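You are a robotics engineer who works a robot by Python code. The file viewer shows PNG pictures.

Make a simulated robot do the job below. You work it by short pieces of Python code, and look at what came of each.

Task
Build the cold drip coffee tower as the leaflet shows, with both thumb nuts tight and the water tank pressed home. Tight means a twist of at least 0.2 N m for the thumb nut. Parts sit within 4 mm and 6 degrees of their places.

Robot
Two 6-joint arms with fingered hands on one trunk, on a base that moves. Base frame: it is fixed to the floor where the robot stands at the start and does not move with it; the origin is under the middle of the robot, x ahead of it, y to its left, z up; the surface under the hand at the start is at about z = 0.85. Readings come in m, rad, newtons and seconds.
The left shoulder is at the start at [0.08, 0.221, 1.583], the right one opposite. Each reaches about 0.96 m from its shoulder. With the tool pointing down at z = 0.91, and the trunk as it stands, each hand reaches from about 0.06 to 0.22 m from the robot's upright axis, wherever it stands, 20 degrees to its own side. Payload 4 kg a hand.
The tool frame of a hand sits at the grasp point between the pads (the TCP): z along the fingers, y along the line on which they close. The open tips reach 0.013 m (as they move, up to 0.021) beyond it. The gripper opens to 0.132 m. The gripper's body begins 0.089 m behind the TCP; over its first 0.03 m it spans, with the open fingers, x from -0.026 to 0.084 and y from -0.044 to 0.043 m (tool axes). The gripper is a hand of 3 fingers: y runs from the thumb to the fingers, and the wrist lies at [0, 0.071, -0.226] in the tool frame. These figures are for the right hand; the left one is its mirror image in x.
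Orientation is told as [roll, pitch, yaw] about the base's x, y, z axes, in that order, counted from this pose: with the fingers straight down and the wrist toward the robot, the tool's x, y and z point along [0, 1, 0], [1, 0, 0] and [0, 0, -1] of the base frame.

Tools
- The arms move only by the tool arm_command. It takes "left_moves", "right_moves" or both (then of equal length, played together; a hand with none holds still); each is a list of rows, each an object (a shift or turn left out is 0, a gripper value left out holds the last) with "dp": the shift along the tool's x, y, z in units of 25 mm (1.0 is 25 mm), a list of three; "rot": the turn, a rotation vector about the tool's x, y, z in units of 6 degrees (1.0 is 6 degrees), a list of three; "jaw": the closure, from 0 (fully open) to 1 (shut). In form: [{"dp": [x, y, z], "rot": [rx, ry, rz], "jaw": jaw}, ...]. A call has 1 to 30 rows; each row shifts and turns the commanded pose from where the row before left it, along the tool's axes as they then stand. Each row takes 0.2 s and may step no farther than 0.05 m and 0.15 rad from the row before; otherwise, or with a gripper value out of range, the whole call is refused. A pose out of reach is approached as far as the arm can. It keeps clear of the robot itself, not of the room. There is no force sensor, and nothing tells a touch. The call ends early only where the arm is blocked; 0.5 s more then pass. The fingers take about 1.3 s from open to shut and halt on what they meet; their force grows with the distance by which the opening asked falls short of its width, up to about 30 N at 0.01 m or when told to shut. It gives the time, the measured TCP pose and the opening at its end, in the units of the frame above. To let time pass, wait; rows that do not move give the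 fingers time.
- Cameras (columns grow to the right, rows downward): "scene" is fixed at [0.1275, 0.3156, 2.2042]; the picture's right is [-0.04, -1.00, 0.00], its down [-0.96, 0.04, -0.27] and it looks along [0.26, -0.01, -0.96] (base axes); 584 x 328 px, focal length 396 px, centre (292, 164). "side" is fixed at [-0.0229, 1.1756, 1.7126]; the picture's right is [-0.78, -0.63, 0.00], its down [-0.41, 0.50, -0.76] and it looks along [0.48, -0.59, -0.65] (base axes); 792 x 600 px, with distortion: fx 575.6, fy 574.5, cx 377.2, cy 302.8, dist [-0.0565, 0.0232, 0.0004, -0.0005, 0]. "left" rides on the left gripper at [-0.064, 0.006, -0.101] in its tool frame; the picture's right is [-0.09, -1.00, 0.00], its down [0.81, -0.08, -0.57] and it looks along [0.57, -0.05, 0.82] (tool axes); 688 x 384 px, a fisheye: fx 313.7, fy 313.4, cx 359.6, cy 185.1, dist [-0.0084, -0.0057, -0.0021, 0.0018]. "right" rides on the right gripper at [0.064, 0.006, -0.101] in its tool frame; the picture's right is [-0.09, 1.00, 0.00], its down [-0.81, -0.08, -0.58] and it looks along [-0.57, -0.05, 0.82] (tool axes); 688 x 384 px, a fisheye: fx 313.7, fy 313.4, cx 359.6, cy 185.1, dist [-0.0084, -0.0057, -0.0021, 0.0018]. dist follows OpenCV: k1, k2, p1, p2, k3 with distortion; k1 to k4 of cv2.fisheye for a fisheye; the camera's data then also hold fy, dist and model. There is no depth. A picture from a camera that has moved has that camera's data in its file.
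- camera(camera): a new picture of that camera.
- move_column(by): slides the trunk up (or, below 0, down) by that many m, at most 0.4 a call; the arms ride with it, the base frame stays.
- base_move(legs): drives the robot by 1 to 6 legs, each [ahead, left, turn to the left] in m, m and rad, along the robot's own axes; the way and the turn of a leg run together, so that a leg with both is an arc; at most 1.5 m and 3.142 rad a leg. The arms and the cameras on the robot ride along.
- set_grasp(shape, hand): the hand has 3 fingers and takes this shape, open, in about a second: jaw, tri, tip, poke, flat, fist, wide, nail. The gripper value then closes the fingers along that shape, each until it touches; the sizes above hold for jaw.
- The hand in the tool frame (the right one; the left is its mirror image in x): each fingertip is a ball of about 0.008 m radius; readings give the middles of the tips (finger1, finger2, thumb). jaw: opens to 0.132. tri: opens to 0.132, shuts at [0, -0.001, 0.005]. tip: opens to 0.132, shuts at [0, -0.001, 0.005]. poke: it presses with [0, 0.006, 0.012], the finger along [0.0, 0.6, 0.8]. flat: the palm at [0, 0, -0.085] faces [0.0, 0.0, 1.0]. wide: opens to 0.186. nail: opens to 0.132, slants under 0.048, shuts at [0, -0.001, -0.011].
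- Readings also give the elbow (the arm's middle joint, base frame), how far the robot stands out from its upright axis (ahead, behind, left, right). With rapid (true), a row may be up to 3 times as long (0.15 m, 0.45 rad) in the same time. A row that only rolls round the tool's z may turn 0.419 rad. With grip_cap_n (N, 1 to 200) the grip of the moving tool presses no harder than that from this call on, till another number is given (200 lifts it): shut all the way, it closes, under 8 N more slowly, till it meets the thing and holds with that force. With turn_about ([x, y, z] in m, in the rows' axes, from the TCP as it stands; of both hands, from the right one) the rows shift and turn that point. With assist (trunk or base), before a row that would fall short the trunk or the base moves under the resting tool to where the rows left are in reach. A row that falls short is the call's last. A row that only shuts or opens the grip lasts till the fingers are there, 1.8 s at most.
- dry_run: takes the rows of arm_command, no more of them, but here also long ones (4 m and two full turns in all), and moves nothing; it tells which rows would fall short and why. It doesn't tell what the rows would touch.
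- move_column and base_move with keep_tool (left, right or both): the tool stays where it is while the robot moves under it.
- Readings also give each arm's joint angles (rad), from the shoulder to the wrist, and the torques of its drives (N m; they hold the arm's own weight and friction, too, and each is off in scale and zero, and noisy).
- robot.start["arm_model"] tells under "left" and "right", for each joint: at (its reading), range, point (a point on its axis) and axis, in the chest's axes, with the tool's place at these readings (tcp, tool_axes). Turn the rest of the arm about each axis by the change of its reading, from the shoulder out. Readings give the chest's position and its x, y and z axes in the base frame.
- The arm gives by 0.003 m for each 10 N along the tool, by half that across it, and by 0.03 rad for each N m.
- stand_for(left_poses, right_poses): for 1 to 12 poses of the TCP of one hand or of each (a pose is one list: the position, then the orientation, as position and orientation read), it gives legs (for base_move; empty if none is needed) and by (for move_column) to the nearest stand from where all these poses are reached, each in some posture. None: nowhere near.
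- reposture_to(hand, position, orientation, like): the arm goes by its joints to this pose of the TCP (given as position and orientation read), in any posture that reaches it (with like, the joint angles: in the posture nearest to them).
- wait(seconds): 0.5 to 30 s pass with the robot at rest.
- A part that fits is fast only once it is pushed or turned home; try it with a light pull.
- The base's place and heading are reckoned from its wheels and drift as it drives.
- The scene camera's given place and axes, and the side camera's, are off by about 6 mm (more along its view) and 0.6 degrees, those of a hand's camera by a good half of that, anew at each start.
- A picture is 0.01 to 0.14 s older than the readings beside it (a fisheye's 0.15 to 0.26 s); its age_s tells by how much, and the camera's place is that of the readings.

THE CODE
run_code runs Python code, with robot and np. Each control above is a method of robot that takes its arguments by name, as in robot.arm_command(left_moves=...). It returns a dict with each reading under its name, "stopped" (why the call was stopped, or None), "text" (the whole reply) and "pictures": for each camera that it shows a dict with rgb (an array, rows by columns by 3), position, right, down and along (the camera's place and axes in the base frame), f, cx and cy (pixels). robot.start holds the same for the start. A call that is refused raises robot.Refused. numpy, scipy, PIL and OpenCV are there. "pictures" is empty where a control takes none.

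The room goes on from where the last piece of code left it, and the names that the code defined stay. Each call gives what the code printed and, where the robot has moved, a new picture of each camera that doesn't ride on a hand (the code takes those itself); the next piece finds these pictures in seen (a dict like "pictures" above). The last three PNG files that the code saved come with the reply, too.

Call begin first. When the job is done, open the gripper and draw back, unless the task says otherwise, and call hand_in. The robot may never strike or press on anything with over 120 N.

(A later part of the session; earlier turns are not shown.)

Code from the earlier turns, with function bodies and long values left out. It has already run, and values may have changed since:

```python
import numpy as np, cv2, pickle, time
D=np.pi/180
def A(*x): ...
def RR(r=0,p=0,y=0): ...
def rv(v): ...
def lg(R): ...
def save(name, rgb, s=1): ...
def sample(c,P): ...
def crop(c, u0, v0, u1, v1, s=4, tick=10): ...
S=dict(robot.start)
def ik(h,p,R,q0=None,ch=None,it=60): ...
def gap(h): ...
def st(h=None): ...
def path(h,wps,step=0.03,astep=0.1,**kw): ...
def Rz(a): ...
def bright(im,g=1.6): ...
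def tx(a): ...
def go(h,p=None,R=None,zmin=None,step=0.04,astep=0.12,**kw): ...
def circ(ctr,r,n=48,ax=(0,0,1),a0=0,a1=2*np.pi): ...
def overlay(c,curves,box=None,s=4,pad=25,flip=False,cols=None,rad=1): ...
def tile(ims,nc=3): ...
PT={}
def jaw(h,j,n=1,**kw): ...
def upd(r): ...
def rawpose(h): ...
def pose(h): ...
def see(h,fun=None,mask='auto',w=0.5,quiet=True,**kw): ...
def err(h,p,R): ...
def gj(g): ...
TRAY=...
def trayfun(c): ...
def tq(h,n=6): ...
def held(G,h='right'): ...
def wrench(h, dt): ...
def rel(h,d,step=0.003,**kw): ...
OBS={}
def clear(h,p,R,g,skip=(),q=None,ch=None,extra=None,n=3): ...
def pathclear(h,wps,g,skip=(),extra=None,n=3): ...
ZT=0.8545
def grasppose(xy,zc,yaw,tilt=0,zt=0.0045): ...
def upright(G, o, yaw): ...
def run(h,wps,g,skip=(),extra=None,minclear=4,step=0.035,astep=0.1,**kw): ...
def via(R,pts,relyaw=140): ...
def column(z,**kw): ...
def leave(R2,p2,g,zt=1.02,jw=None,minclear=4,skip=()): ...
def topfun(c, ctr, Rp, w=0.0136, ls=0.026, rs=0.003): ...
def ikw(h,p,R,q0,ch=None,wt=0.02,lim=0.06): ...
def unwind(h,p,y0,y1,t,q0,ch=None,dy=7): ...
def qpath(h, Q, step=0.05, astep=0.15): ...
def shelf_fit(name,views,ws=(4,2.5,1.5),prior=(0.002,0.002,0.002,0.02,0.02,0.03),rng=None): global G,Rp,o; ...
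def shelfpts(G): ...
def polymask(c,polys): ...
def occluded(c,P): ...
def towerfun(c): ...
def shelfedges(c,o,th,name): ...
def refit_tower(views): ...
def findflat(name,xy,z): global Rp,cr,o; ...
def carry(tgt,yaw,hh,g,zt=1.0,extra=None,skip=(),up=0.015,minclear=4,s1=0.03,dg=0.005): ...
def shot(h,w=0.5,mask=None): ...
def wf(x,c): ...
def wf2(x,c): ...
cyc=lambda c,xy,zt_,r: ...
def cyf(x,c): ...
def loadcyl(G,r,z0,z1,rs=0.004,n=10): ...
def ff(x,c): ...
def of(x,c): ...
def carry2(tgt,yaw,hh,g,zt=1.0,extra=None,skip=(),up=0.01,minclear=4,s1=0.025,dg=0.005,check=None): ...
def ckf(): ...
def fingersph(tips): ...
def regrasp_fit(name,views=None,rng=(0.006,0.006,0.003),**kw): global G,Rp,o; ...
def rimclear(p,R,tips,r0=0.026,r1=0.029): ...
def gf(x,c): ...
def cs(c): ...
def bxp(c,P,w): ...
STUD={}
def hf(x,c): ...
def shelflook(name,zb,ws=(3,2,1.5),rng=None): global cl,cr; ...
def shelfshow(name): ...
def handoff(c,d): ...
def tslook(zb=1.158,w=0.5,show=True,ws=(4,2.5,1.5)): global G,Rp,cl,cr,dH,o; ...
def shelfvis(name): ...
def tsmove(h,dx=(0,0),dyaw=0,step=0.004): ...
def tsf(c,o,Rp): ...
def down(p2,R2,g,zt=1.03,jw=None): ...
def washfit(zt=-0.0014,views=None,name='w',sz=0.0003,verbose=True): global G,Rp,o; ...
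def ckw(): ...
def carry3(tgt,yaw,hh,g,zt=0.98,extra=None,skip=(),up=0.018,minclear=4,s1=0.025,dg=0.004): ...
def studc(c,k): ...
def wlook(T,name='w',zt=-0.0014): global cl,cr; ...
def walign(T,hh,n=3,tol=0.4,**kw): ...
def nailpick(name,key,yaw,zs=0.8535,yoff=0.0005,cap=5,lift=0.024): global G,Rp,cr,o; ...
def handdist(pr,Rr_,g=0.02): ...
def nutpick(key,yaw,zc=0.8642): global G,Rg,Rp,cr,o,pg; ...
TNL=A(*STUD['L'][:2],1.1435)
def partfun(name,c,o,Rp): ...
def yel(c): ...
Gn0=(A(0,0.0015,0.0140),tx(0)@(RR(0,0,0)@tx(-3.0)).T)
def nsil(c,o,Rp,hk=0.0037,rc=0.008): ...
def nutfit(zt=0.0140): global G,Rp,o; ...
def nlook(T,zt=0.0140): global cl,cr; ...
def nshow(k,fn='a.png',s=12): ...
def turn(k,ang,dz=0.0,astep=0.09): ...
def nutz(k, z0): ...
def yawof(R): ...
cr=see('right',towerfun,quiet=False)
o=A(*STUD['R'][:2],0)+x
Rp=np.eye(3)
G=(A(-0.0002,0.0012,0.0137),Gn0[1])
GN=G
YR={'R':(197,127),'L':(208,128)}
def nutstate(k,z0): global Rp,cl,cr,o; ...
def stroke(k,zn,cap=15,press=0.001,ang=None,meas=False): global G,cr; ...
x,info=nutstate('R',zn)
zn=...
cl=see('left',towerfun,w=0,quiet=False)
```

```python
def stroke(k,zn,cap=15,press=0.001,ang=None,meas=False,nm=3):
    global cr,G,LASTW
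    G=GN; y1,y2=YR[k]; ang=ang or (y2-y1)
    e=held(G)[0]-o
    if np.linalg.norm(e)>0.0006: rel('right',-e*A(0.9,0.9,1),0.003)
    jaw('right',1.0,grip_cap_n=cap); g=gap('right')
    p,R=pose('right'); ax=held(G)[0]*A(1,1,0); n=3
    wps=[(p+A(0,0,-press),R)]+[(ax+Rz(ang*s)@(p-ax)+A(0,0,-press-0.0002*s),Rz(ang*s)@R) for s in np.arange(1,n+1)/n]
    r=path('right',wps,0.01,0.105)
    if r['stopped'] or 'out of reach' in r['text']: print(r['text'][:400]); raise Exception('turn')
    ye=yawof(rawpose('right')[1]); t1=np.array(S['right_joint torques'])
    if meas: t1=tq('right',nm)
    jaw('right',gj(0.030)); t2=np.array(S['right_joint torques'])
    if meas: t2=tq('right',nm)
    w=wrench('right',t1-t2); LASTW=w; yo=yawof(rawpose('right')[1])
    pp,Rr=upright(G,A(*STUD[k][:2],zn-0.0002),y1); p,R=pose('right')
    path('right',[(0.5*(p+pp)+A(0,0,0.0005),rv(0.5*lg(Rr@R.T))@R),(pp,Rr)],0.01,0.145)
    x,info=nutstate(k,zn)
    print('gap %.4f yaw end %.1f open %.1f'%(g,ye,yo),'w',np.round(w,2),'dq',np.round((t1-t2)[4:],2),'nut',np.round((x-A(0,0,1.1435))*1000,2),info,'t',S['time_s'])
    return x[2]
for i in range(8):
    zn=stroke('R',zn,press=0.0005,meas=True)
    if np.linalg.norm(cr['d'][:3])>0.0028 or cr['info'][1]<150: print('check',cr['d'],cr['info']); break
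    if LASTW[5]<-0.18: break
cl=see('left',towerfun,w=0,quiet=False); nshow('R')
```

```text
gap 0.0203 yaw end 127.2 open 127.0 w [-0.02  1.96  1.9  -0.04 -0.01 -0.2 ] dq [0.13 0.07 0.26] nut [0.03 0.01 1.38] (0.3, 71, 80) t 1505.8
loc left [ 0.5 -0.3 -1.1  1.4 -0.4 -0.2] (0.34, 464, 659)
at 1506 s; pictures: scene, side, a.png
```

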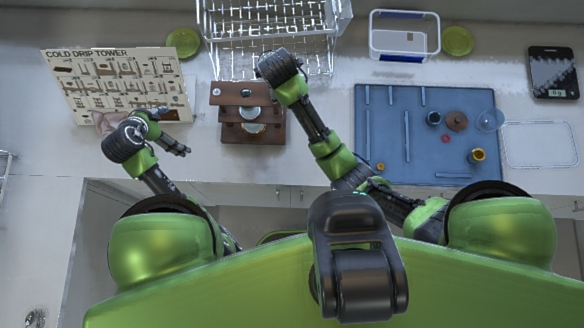

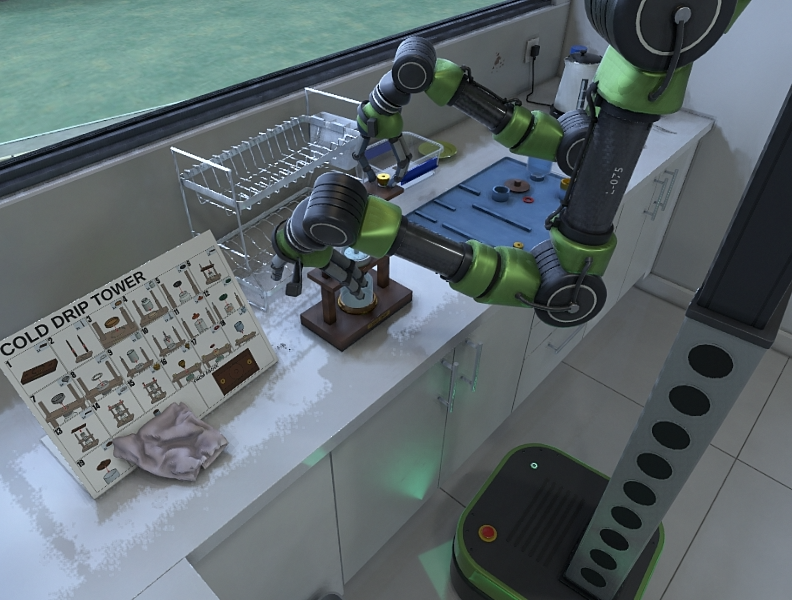

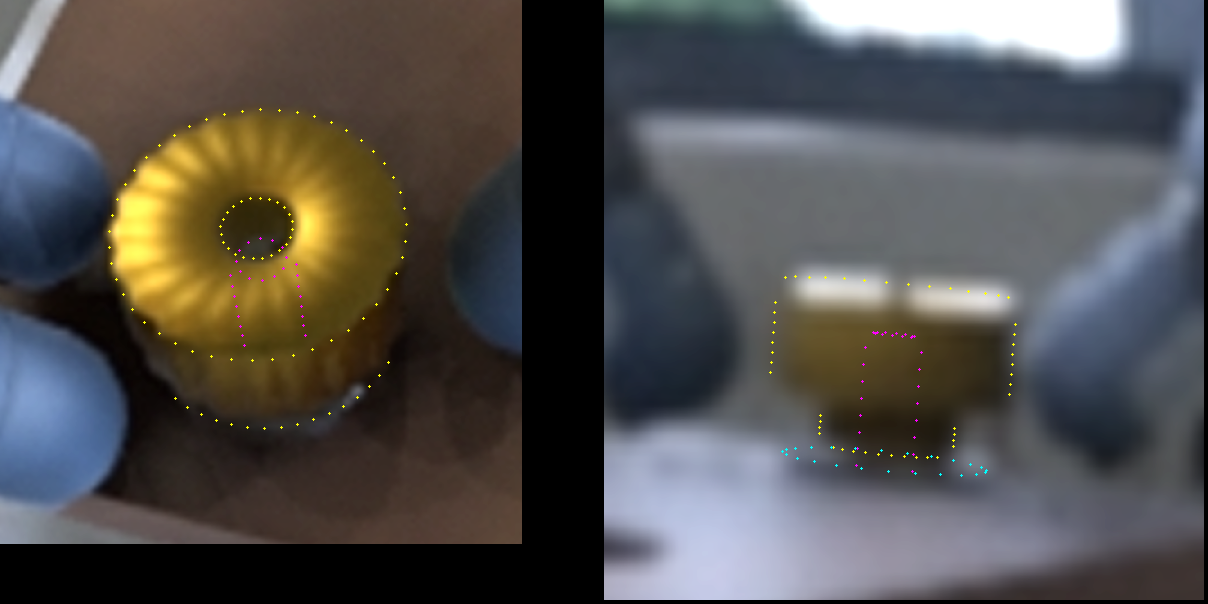

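```python
def knurl(c,k,z,Nr=(16,30)):
    a=np.arange(360)*D; ctr=A(*STUD[k][:2],z+0.0167); prof=0
    p,R=c['Tb']; y0=yawof(R)*D
    ctr=p+R@GN[0]+A(0,0,0.0167) if c.get('held') else ctr
    for r in np.linspace(0.0108,0.0124,5):
        P=ctr+r*np.stack([np.cos(a+y0),np.sin(a+y0),0*a],1); prof=prof+np.log(sample(c,P[None])[0].astype(float)[:,:2].sum(1)+10)
    prof=prof-cv2.GaussianBlur(np.r_[prof,prof,prof][None],(0,0),8)[0][360:720]
    F=np.fft.rfft(prof); return F
def tighten(k,zn,steps=8,da=-5,cap=200,Tstop=0.55):
    global G,cr
    G=GN
    e=held(G)[0]-o
    if np.linalg.norm(e)>0.0006: rel('right',-e*A(0.9,0.9,1),0.003)
    p0,R0_=pose('right'); base=[]
    def stp(a):
        p,R=pose('right'); ax=held(G)[0]*A(1,1,0); path('right',[(ax+Rz(a)@(p-ax),Rz(a)@R)],0.01,0.1)
    for i in range(steps): stp(da); base.append(tq('right',3))
    stp(-da*steps); x,info=nutstate(k,zn); e=held(G)[0]-o
    if np.linalg.norm(e)>0.0006: rel('right',-e*A(0.9,0.9,1),0.003)
    jaw('right',1.0,grip_cap_n=cap); upd(robot.wait(seconds=0.5)); print('gap',gap('right'))
    c=see('right',towerfun); ims=[c]
    for i in range(steps):
        stp(da); t=tq('right',3); w=wrench('right',t-base[i]); c=see('right',towerfun,w=0); ims.append(c)
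        print('yaw %.1f'%yawof(rawpose('right')[1]),'w',np.round(w,2),'dq',np.round((t-base[i])[4:],2),'loc',np.round(c['d']*1000,1),c['info'][1],'gap',gap('right'))
        if w[5]<-Tstop or abs(c['d'][5])>0.012: break
    t1=tq('right',6); jaw('right',gj(0.030)); t2=tq('right',6); print('on letting go',np.round(wrench('right',t1-t2),2),np.round((t1-t2)[4:],2))
    return ims
ims=tighten('R',zn)
Fs=[knurl(c,'R',zn) for c in ims]; N=int(np.argmax(sum(np.abs(F) for F in Fs)[16:34]))+16; print('ribs',N,[round(float(np.angle(F[N])/D/N),1) for F in Fs],[round(float(abs(F[N])),1) for F in Fs])
save('a.png',tile([bright(crop(c,300,130,410,240,s=3.4,tick=0)[::-1,::-1],1.2) for c in ims],5))
```

```text
gap 0.018
yaw 192.1 w [ 1.92  1.93  1.14 -0.32  0.44 -0.18] dq [0.02 0.1  0.14] loc [ 0.5 -0.2  0.4 -1.3  2.5  0.3] 197 gap 0.0172
yaw 187.2 w [-1.09  0.96  1.53 -0.01 -0.3  -0.16] dq [0.03 0.2  0.19] loc [ 0.4 -1.1  0.  -2.2 -0.1  3.5] 185 gap 0.0175
yaw 182.2 w [ 0.33  2.17  0.95 -0.28  0.12 -0.22] dq [0.1  0.07 0.2 ] loc [-1.1 -0.6  0.4 -0.7 -2.4  2.7] 166 gap 0.0176
yaw 177.7 w [ 0.5   3.13  1.17 -0.38  0.14 -0.24] dq [0.18 0.16 0.24] loc [-1.2 -0.7  0.6 -0.2 -3.   3.7] 170 gap 0.0175
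yaw 172.2 w [ 1.23  1.11  3.2   0.05  0.33 -0.19] dq [0.07 0.19 0.27] loc [-0.8 -0.6 -0.4  1.  -2.5  3. ] 140 gap 0.0174
yaw 167.2 w [-1.42  0.59 -0.47  0.11 -0.42 -0.28] dq [0.   0.04 0.37] loc [-0.3 -1.2  0.3 -0.3 -3.   4.3] 138 gap 0.0175
yaw 162.5 w [ 1.53  2.66 -0.17 -0.22  0.28 -0.43] dq [0.12 0.07 0.44] loc [-0.4 -0.1  0.4  0.3 -2.4  2.6] 139 gap 0.0174
yaw 157.4 w [ 1.39  2.84  0.78 -0.28  0.25 -0.35] dq [0.11 0.13 0.35] loc [-0.6  0.2 -0.1 -1.1 -3.7  2.2] 128 gap 0.0174
on letting go [ 0.57  3.06  0.89 -0.31  0.11 -0.35] [0.14 0.1  0.36]
ribs 19 [-5.4, -9.3, 5.2, 0.4, -4.1, -3.5, -5.8, -3.4, -6.1] [23.5, 27.2, 22.7, 19.2, 12.9, 19.4, 24.1, 18.4, 27.3]
at 1553 s; pictures: scene, side, a.png
```

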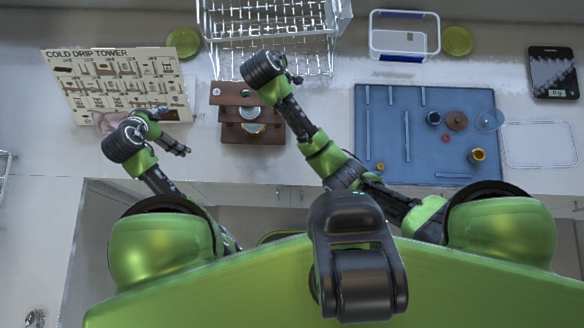

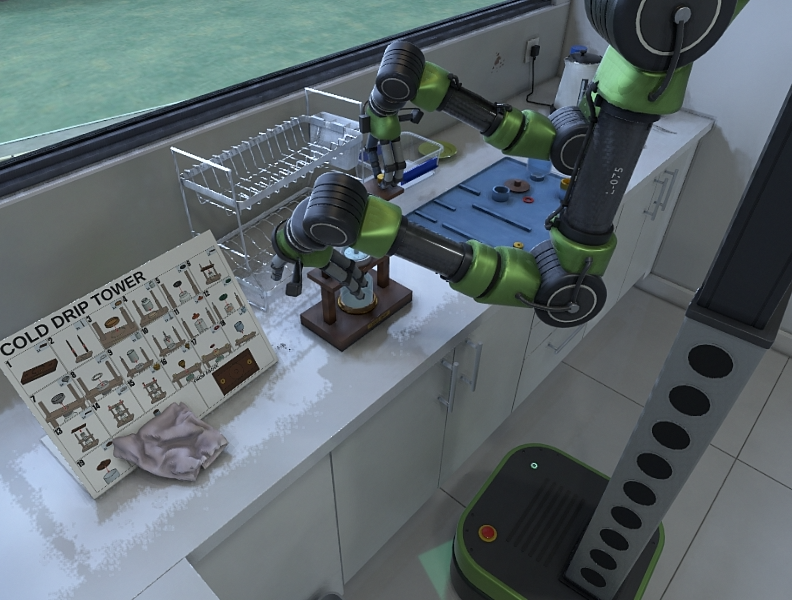

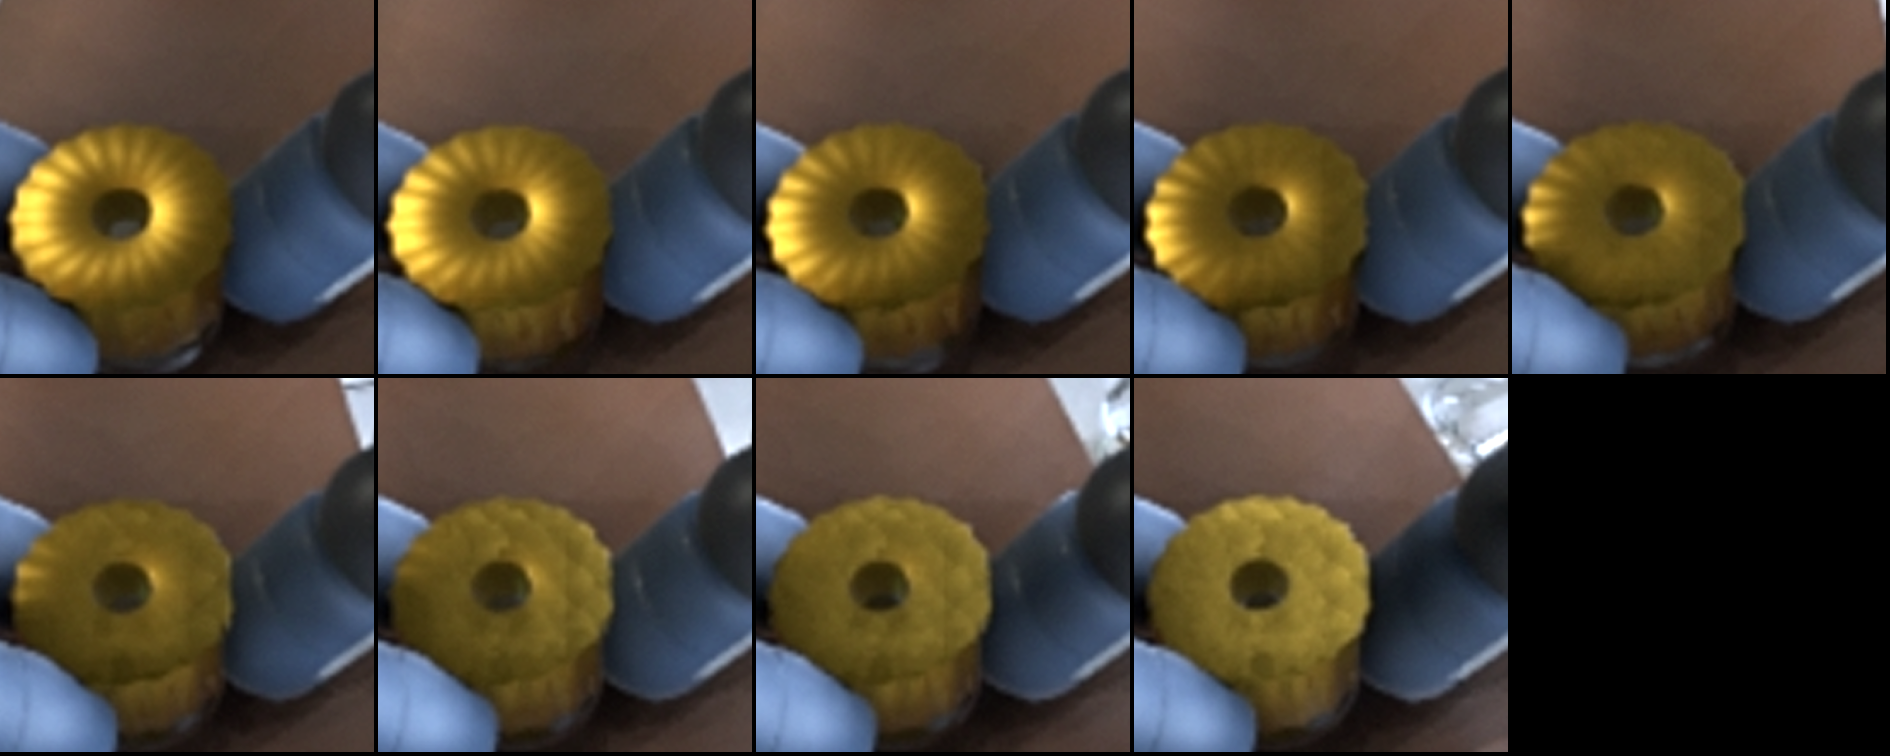

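```python
p,R=pose('right'); run('right',[(p+A(0,0,0.03),R),(A(0.60,0.37,1.20),RR(0,0,160))],0.03,step=0.012,skip=['studR'])
OBS['nutR']=(*STUD['R'][:2],0.013,1.14,1.162)
cr=see('right',towerfun,quiet=False); cl=see('left',towerfun,w=0,quiet=False)
save('b.png',tile([bright(overlay(c,[towerfun(c)],box=b,s=s,flip=True),1.2) for c,b,s in ((cr,(150,0,560,384),2.2),(cl,(230,40,470,384),2.5))],2))
for y in (55,60,65,70): 
    pg,Rg=grasppose(PT['nut1'],0.8642,y); q,e=ik('right',pg,Rg,A(0,-0.1,0,1.5,-0.7,-1.7,-1.2)); q2,e2=ik('right',pg+A(0,0,0.04),Rg,q); print(y,np.round(q,2),np.round(q2,2),e2,clear('right',pg,Rg,0.029,skip=['nut1']))
```

```text
plan True [-0.73  0.49  0.    1.68 -0.61 -1.75 -2.3 ] [(13.2, 'tsT', 'finger'), (26.0, 'postR', 'finger'), (67.6, 'cylT', 'finger')]
loc right [ 0.2 -0.   0.6 -1.7  0.4  1.6] (0.31, 158, 244)
loc left [ 0.4 -0.9 -1.1  1.4  1.   1.4] (0.36, 470, 659)
55 [-0.02 -0.05  0.    1.41 -0.56 -1.79 -0.94] [-0.02 -0.08  0.    1.56 -0.58 -1.89 -1.01] 1.670558316028291e-05 [(7.3, 'rib', 'finger'), (33.1, 'rim', 'finger'), (216.6, 'rack', 'wrist')]
60 [-0.03 -0.06  0.    1.42 -0.59 -1.75 -1.  ] [-0.03 -0.09  0.    1.57 -0.6  -1.85 -1.07] 1.621036513456284e-05 [(5.1, 'rib', 'finger'), (35.2, 'rim', 'finger'), (217.5, 'red', 'finger')]
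65 [-0.04 -0.08  0.    1.44 -0.61 -1.7  -1.07] [-0.04 -0.1   0.    1.58 -0.62 -1.8  -1.14] 1.580967849527897e-05 [(2.9, 'rib', 'finger'), (37.3, 'rim', 'finger'), (213.9, 'red', 'finger')]
70 [-0.05 -0.09  0.    1.45 -0.64 -1.66 -1.13] [-0.05 -0.12  0.    1.6  -0.65 -1.75 -1.2 ] 1.5411479104900313e-05 [(0.8, 'rib', 'finger'), (39.4, 'rim', 'finger'), (210.6, 'red', 'finger')]
at 1555 s; pictures: scene, side, b.png
```

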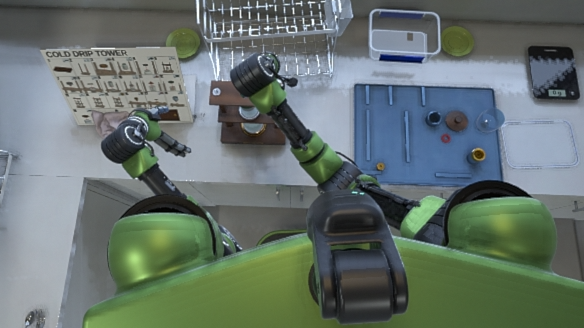

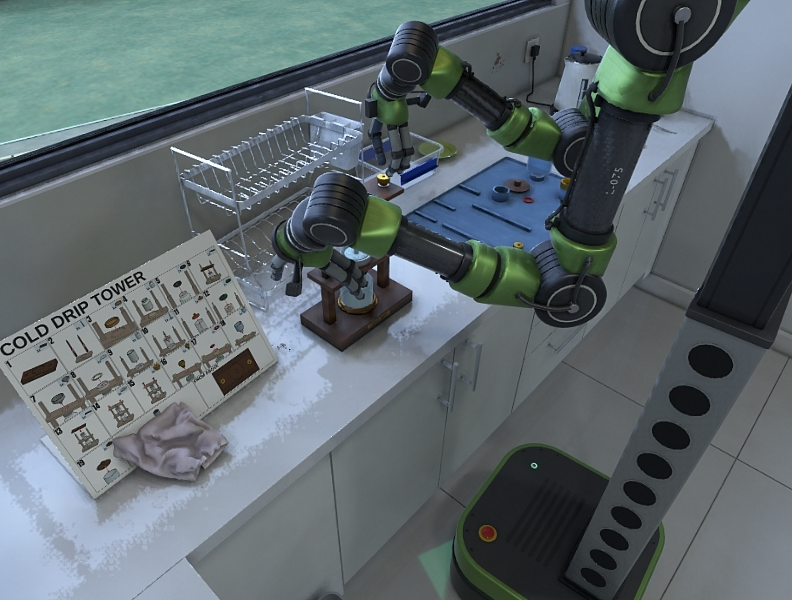

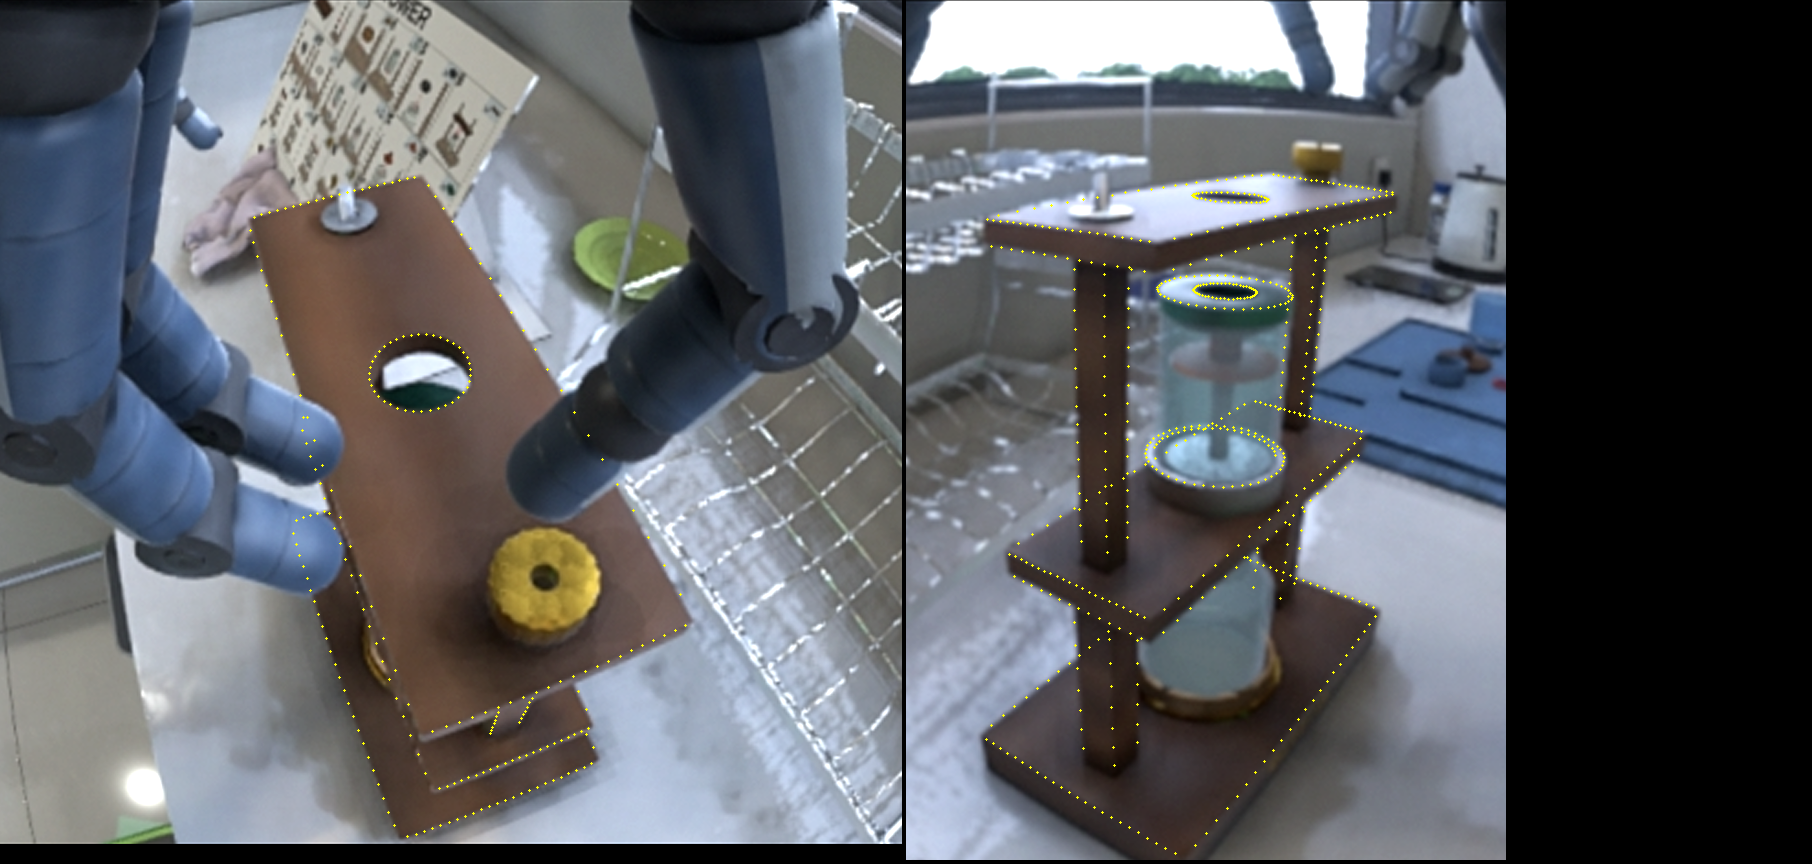

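```python
down(A(*PT['nut1'],0.97),RR(0,0,110),0.03)
run('right',[(A(*PT['nut1'],0.915),RR(0,0,85))],0.03,step=0.02)
key='nut1'; yaw=57; zc=0.8648
pg,Rg=grasppose(PT[key],zc,yaw); Rg=Rg@tx(-2); pg=A(*PT[key],zc)-Rg@A(0,0.0012,0.0045)
run('right',[(pg+A(0,0,0.03),Rg),(pg+A(0,0,0.025),Rg,gj(0.029))],0.029,step=0.015)
upd(robot.wait(seconds=0.5)); o=findflat('nut',PT[key],ZT); PT[key]=o[:2].copy()
pg=A(*PT[key],zc)-Rg@A(0,0.0012,0.0045); print(pathclear('right',[(pg,Rg)],0.029,skip=[key]))
go('right',pg,Rg,step=0.005); cr=see('right',trayfun); e=err('right',pg,Rg)[0]; print(e)
if np.linalg.norm(e)>0.9: rel('right',e/1000); cr=see('right',trayfun); print(err('right',pg,Rg)[0])
o=A(*PT[key],ZT); p,R=pose('right'); G=(R.T@(o-p),R.T); print(G[0]); ztn=G[0][2]-0.0002
im1=bright(overlay(cr,[partfun('nut',cr,o,np.eye(3))],box=(270,110,450,260),s=4.5,flip=True),1.0)
jaw('right',1.0,grip_cap_n=15); upd(robot.wait(seconds=0.5)); print(gap('right'),S['right_fingertips'])
TRAY.pop(key,None); OBS.pop(key,None)
rel('right',A(0,0,0.025),0.006); cr=see('right',trayfun); print(gap('right'),S['right_fingertips'])
print(nutfit(ztn),G[0])
save('a.png',tile([im1,bright(overlay(cr,[partfun('nut',cr,o,Rp)],box=(270,110,450,260),s=4.5,flip=True),1.0)],2))
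```

```text
plan True [-0.06 -0.26  0.    1.91 -0.67 -1.45 -1.84] [(27.3, 'nutR', 'finger'), (30.5, 'studR', 'finger'), (48.6, 'tsT', 'finger')]
plan True [-0.06 -0.17  0.    1.66 -0.69 -1.62 -1.41] [(31.9, 'nut1', 'finger'), (40.4, 'rib', 'finger'), (57.7, 'rim', 'finger')]
plan True [-0.   -0.09  0.    1.53 -0.56 -1.81 -1.02] [(12.3, 'nut1', 'finger'), (23.5, 'rib', 'finger'), (43.9, 'rim', 'finger')]
loc right [ 0.6 -0.6 -0.8  2.4  0.1 -1.2] (0.33, 139, 376)
nut [0.4596 0.0003 0.8545] (0.37, 66, 88)
[(6.3, 'rib', 'finger'), (33.2, 'rim', 'finger'), (218.2, 'red', 'finger')]
[0.2172 0.0592 0.1253]
[-0.0002  0.001   0.0147]
0.0167 [[0.0128, 0.0149, 0.005], [-0.0118, 0.0169, 0.0053], [-0.0002, -0.0163, 0.0038]]
0.0166 [[0.0128, 0.0149, 0.005], [-0.0118, 0.0169, 0.0053], [-0.0002, -0.0163, 0.0038]]
(array([-0.25,  2.32, -0.22, -0.03]), (0.18, 70, 80)) [-0.0002  0.0023  0.0145]
at 1570 s; pictures: scene, side, a.png
```

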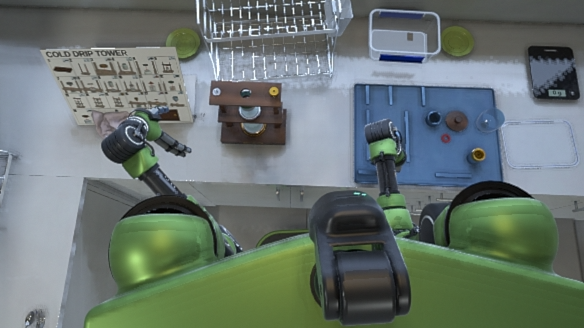

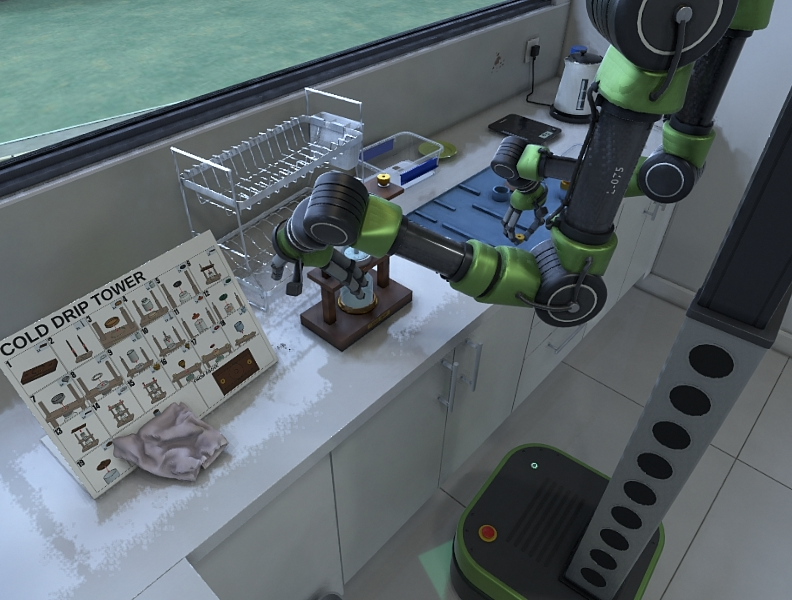

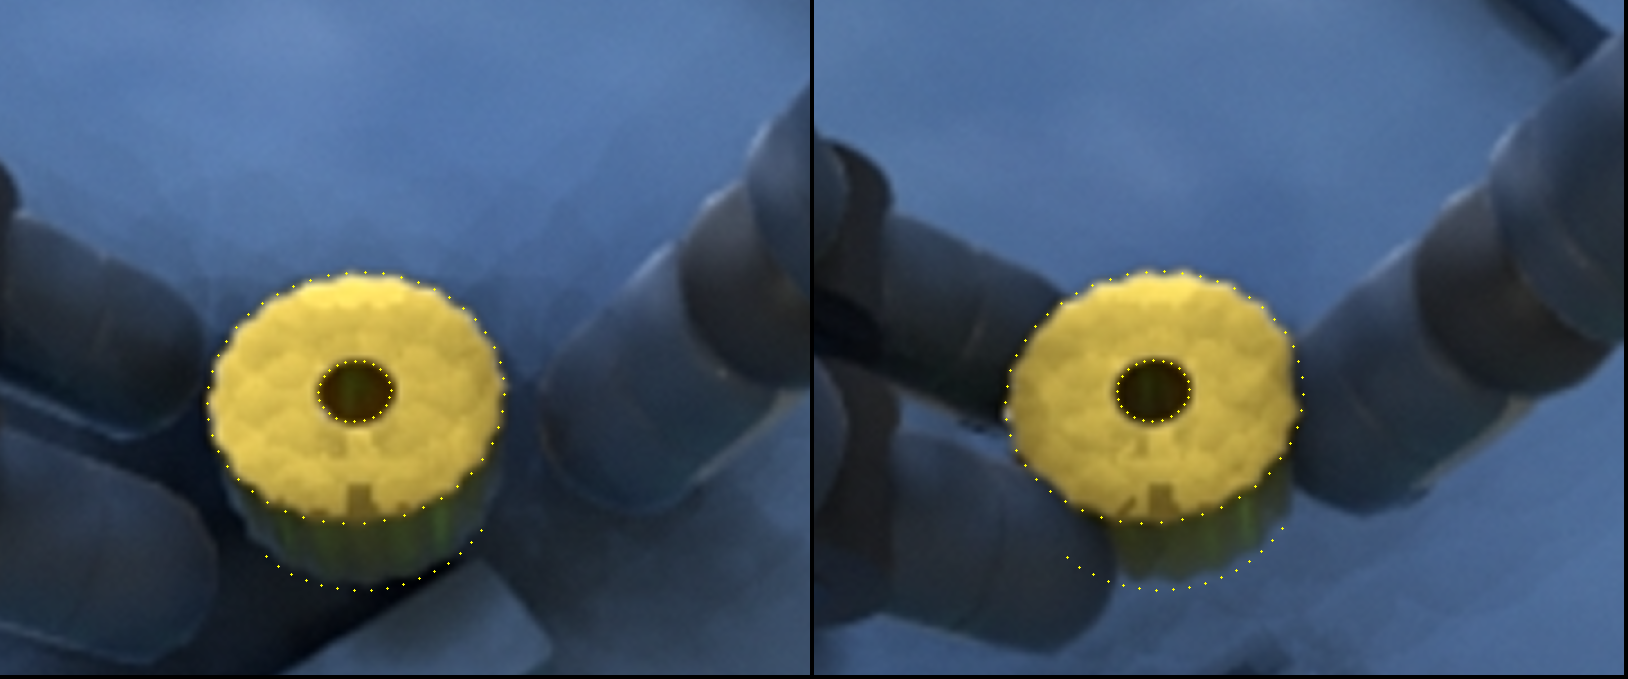

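```python
p,R=pose('right')
run('right',[(p+A(0.01,0,0.02),Rz(20)@R),(p+A(0.04,0,0.07),Rz(55)@R)],0.018,step=0.02,astep=0.08)
carry3(TNL,190,0.024,0.018,skip=['studL'],extra=loadcyl(G,0.013,-0.001,0.017),up=0.016)
e=nlook(TNL,ztn); print(cr['d']*1000); nshow('L',s=9)
save('b.png',bright(overlay(cr,[towerfun(cr)],box=(150,0,560,384),s=2.2,flip=True),1.2))
```

```text
plan True [-0.02 -0.15  0.    1.81 -0.62 -1.43 -1.91] [(28.4, 'rib', 'finger'), (52.7, 'rim', 'finger'), (199.2, 'holderF', 'finger')]
plan True [-0.83  0.79  0.    1.09 -0.39 -1.35 -2.5 ] [(26.7, 'tsT', 'load'), (28.5, 'nutR', 'finger'), (35.5, 'postL', 'load')]
offset [ 0.89 -3.24 24.57] (array([-0.15,  1.11, -0.5 ,  0.02]), (0.16, 68, 80)) (0.41, 15, 128) 0.0159
[ 0.1243 -0.6172  0.7427 -0.7886  0.2077 -0.1471]
at 1584 s; pictures: scene, side, a.png, b.png
```

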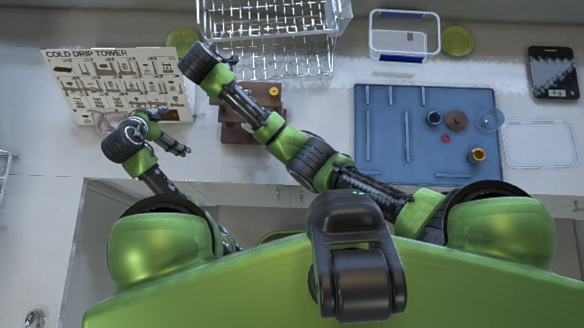

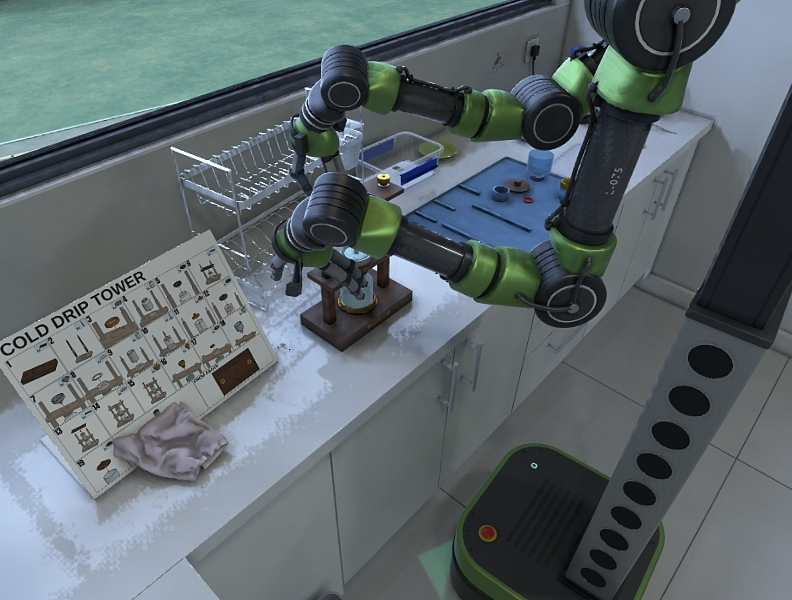

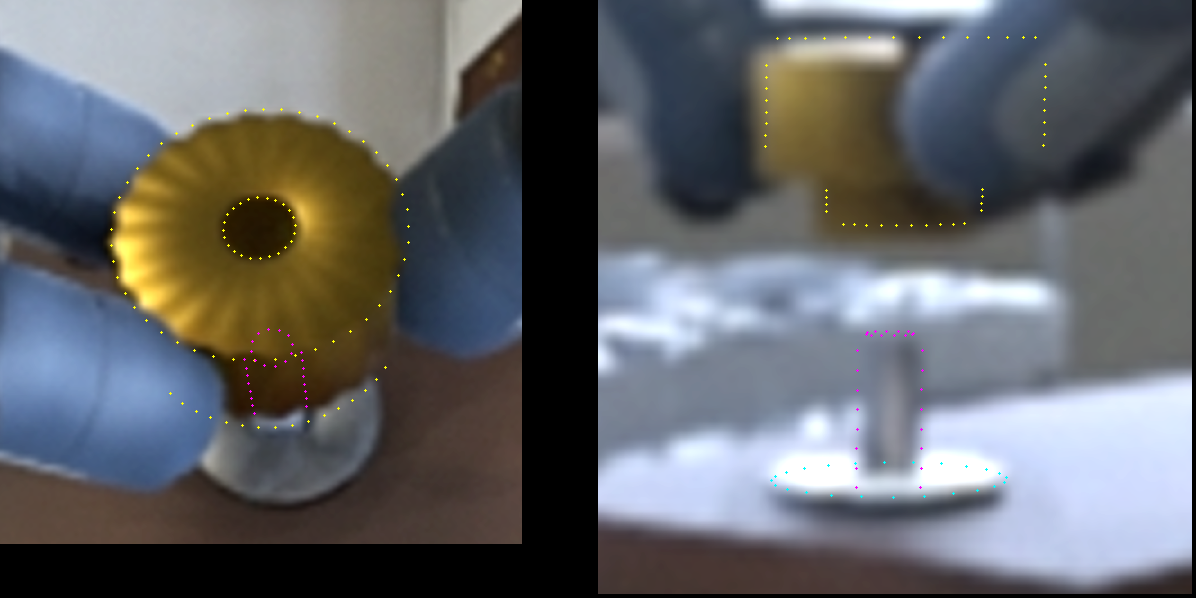

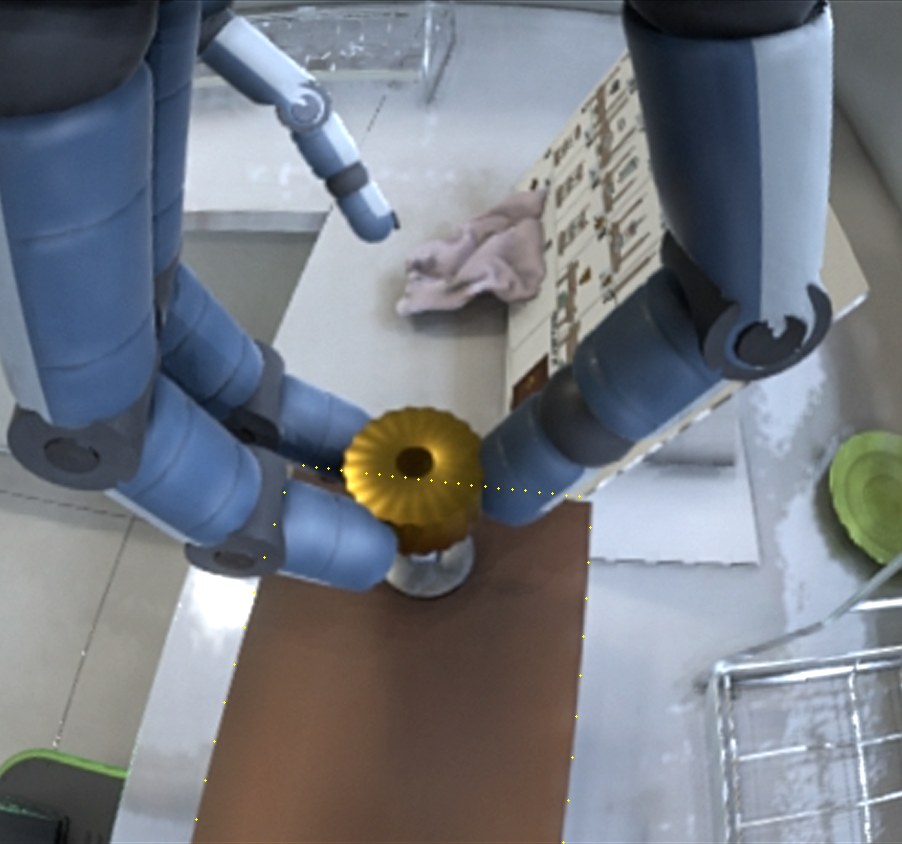

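```python
import inspect
print(pose('right'),gap('right'))
```

```text
(array([0.6385, 0.5216, 1.1825]), array([[ 0.1686, -0.985 , -0.0375],
       [-0.9857, -0.1683, -0.0106],
       [ 0.0042,  0.0387, -0.9992]])) 0.0159
at 1584 s; pictures: none, as the robot has not moved
```

```python
e=nlook(TNL,ztn); nshow('L','a.png',s=9)
save('b.png',tile([bright(overlay(cr,[towerfun(cr)],box=(0,0,688,384),s=1.6,flip=True),1.1),bright(overlay(cl,[towerfun(cl)],box=(0,0,688,384),s=1.6,flip=True),1.1)],1))
print(cl['info'],np.round(cl['d']*1000,1),cr['info'],np.round(cr['d']*1000,1))
```

```text
offset [ 0.91 -3.26 24.58] (array([-0.15,  1.11, -0.5 ,  0.02]), (0.16, 67, 80)) (0.43, 14, 128) 0.0159
(0.34, 462, 659) [ 0.3 -0.8 -1.2  2.   0.2  1.2] (0.43, 14, 128) [ 0.1 -0.6  0.7 -0.8  0.2 -0.1]
at 1585 s; pictures: scene, side, a.png, b.png
```

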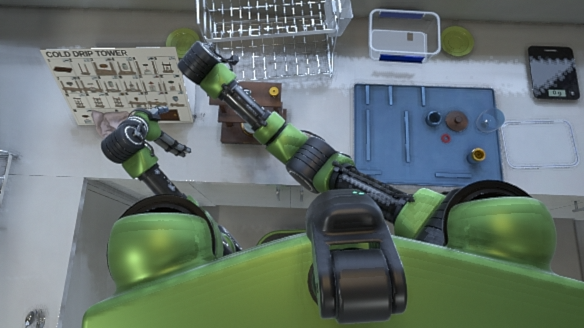

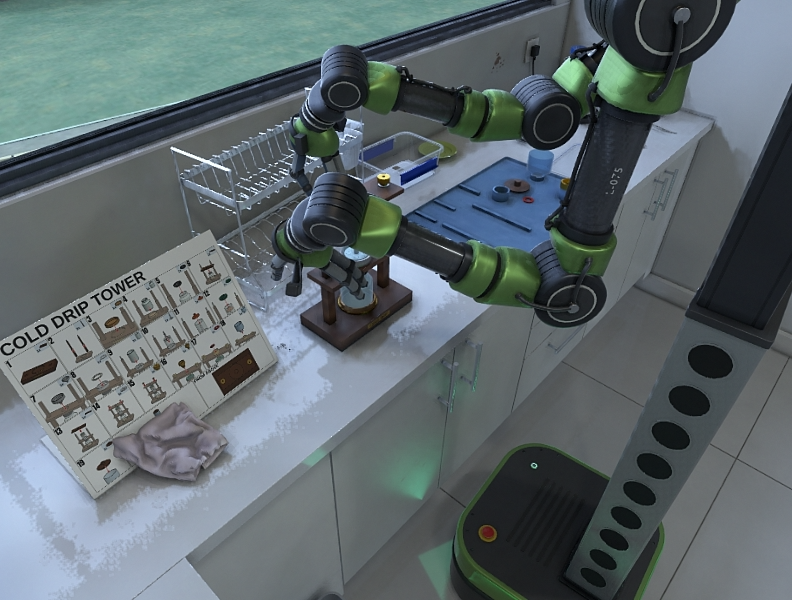

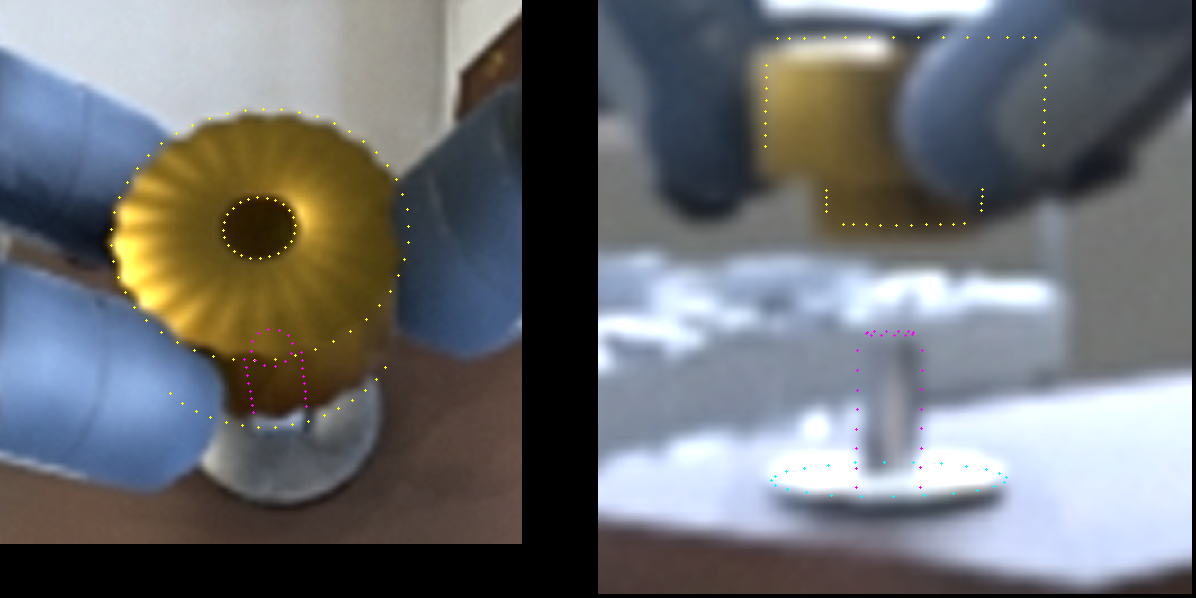

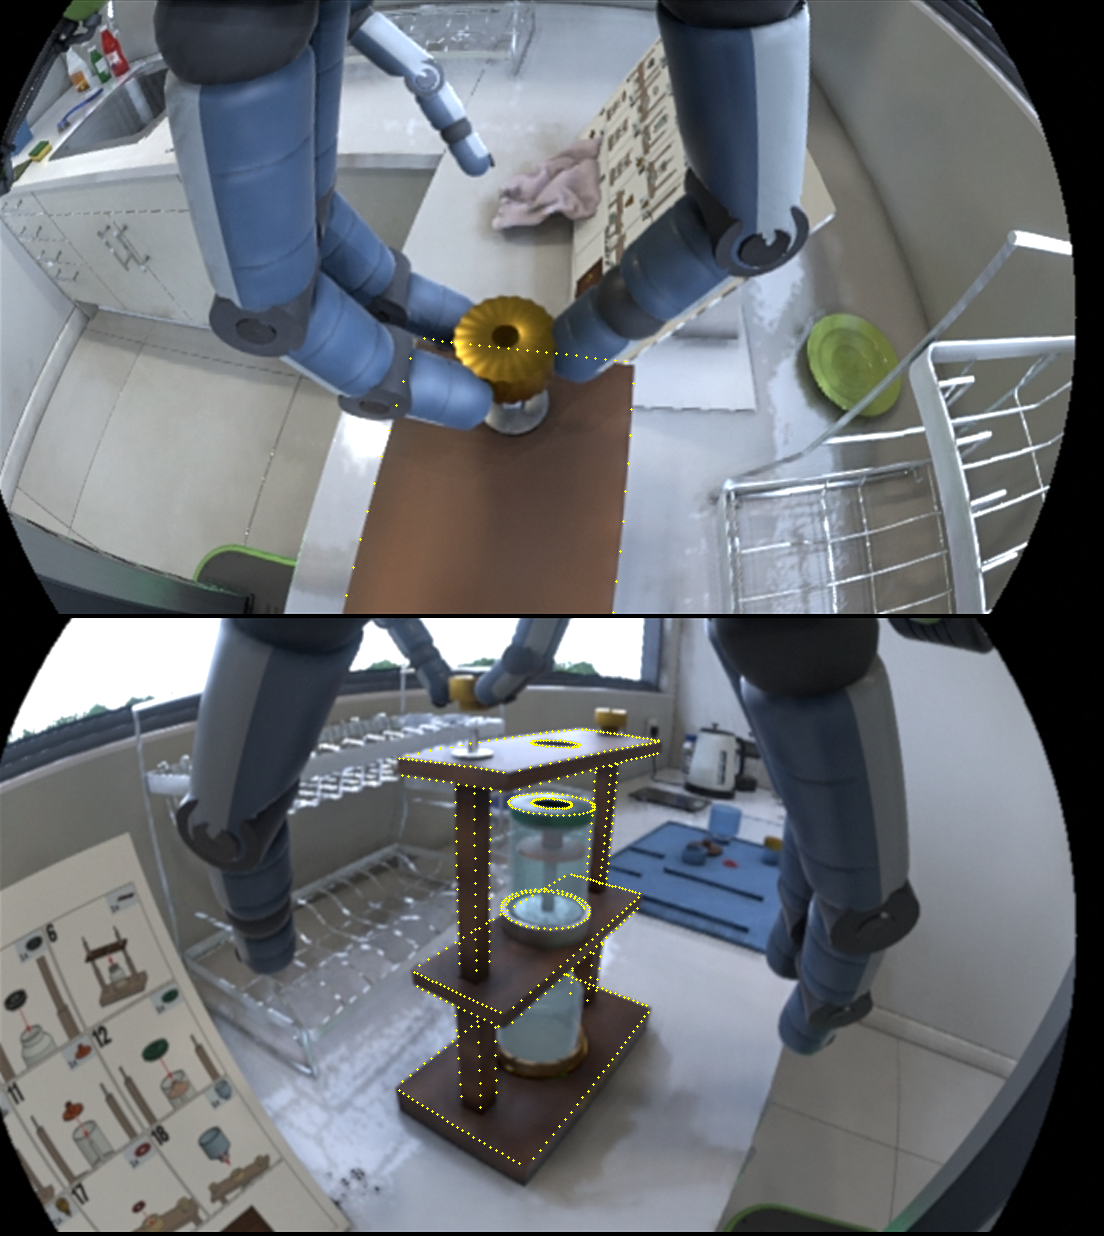

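```python
def towerL(c):
    P,T=towerfun(c); P2,T2=circ(A(*STUD['L'][:2],1.1425),0.011,40)
    return np.vstack([P,P2]),np.vstack([T,T2])
def nlookL(T,zt=0.0145,w=0.5):
    global cr,cl
    cr=see('right',towerL,w=w,ws=(6,4,2.5,1.5),sp=0.0015); cl=see('left',towerfun,w=0); r=nutfit(zt); e=(o-T)*1000; print('offset',np.round(e,2),r,cr['info'],np.round(cr['d']*1000,1),gap('right')); return e
e=nlookL(TNL,ztn,w=0); nshow('L','a.png',s=9)
save('b.png',bright(overlay(cr,[towerL(cr)],box=(230,0,500,230),s=4,flip=True),1.2))
```

```text
offset [ 0.79 -2.74 25.36] (array([-0.16,  1.11, -0.49,  0.03]), (0.15, 68, 80)) (0.26, 32, 168) [ 0.  -0.1  1.5  0.2 -0.5  1.6] 0.0159
at 1585 s; pictures: a.png, b.png
```

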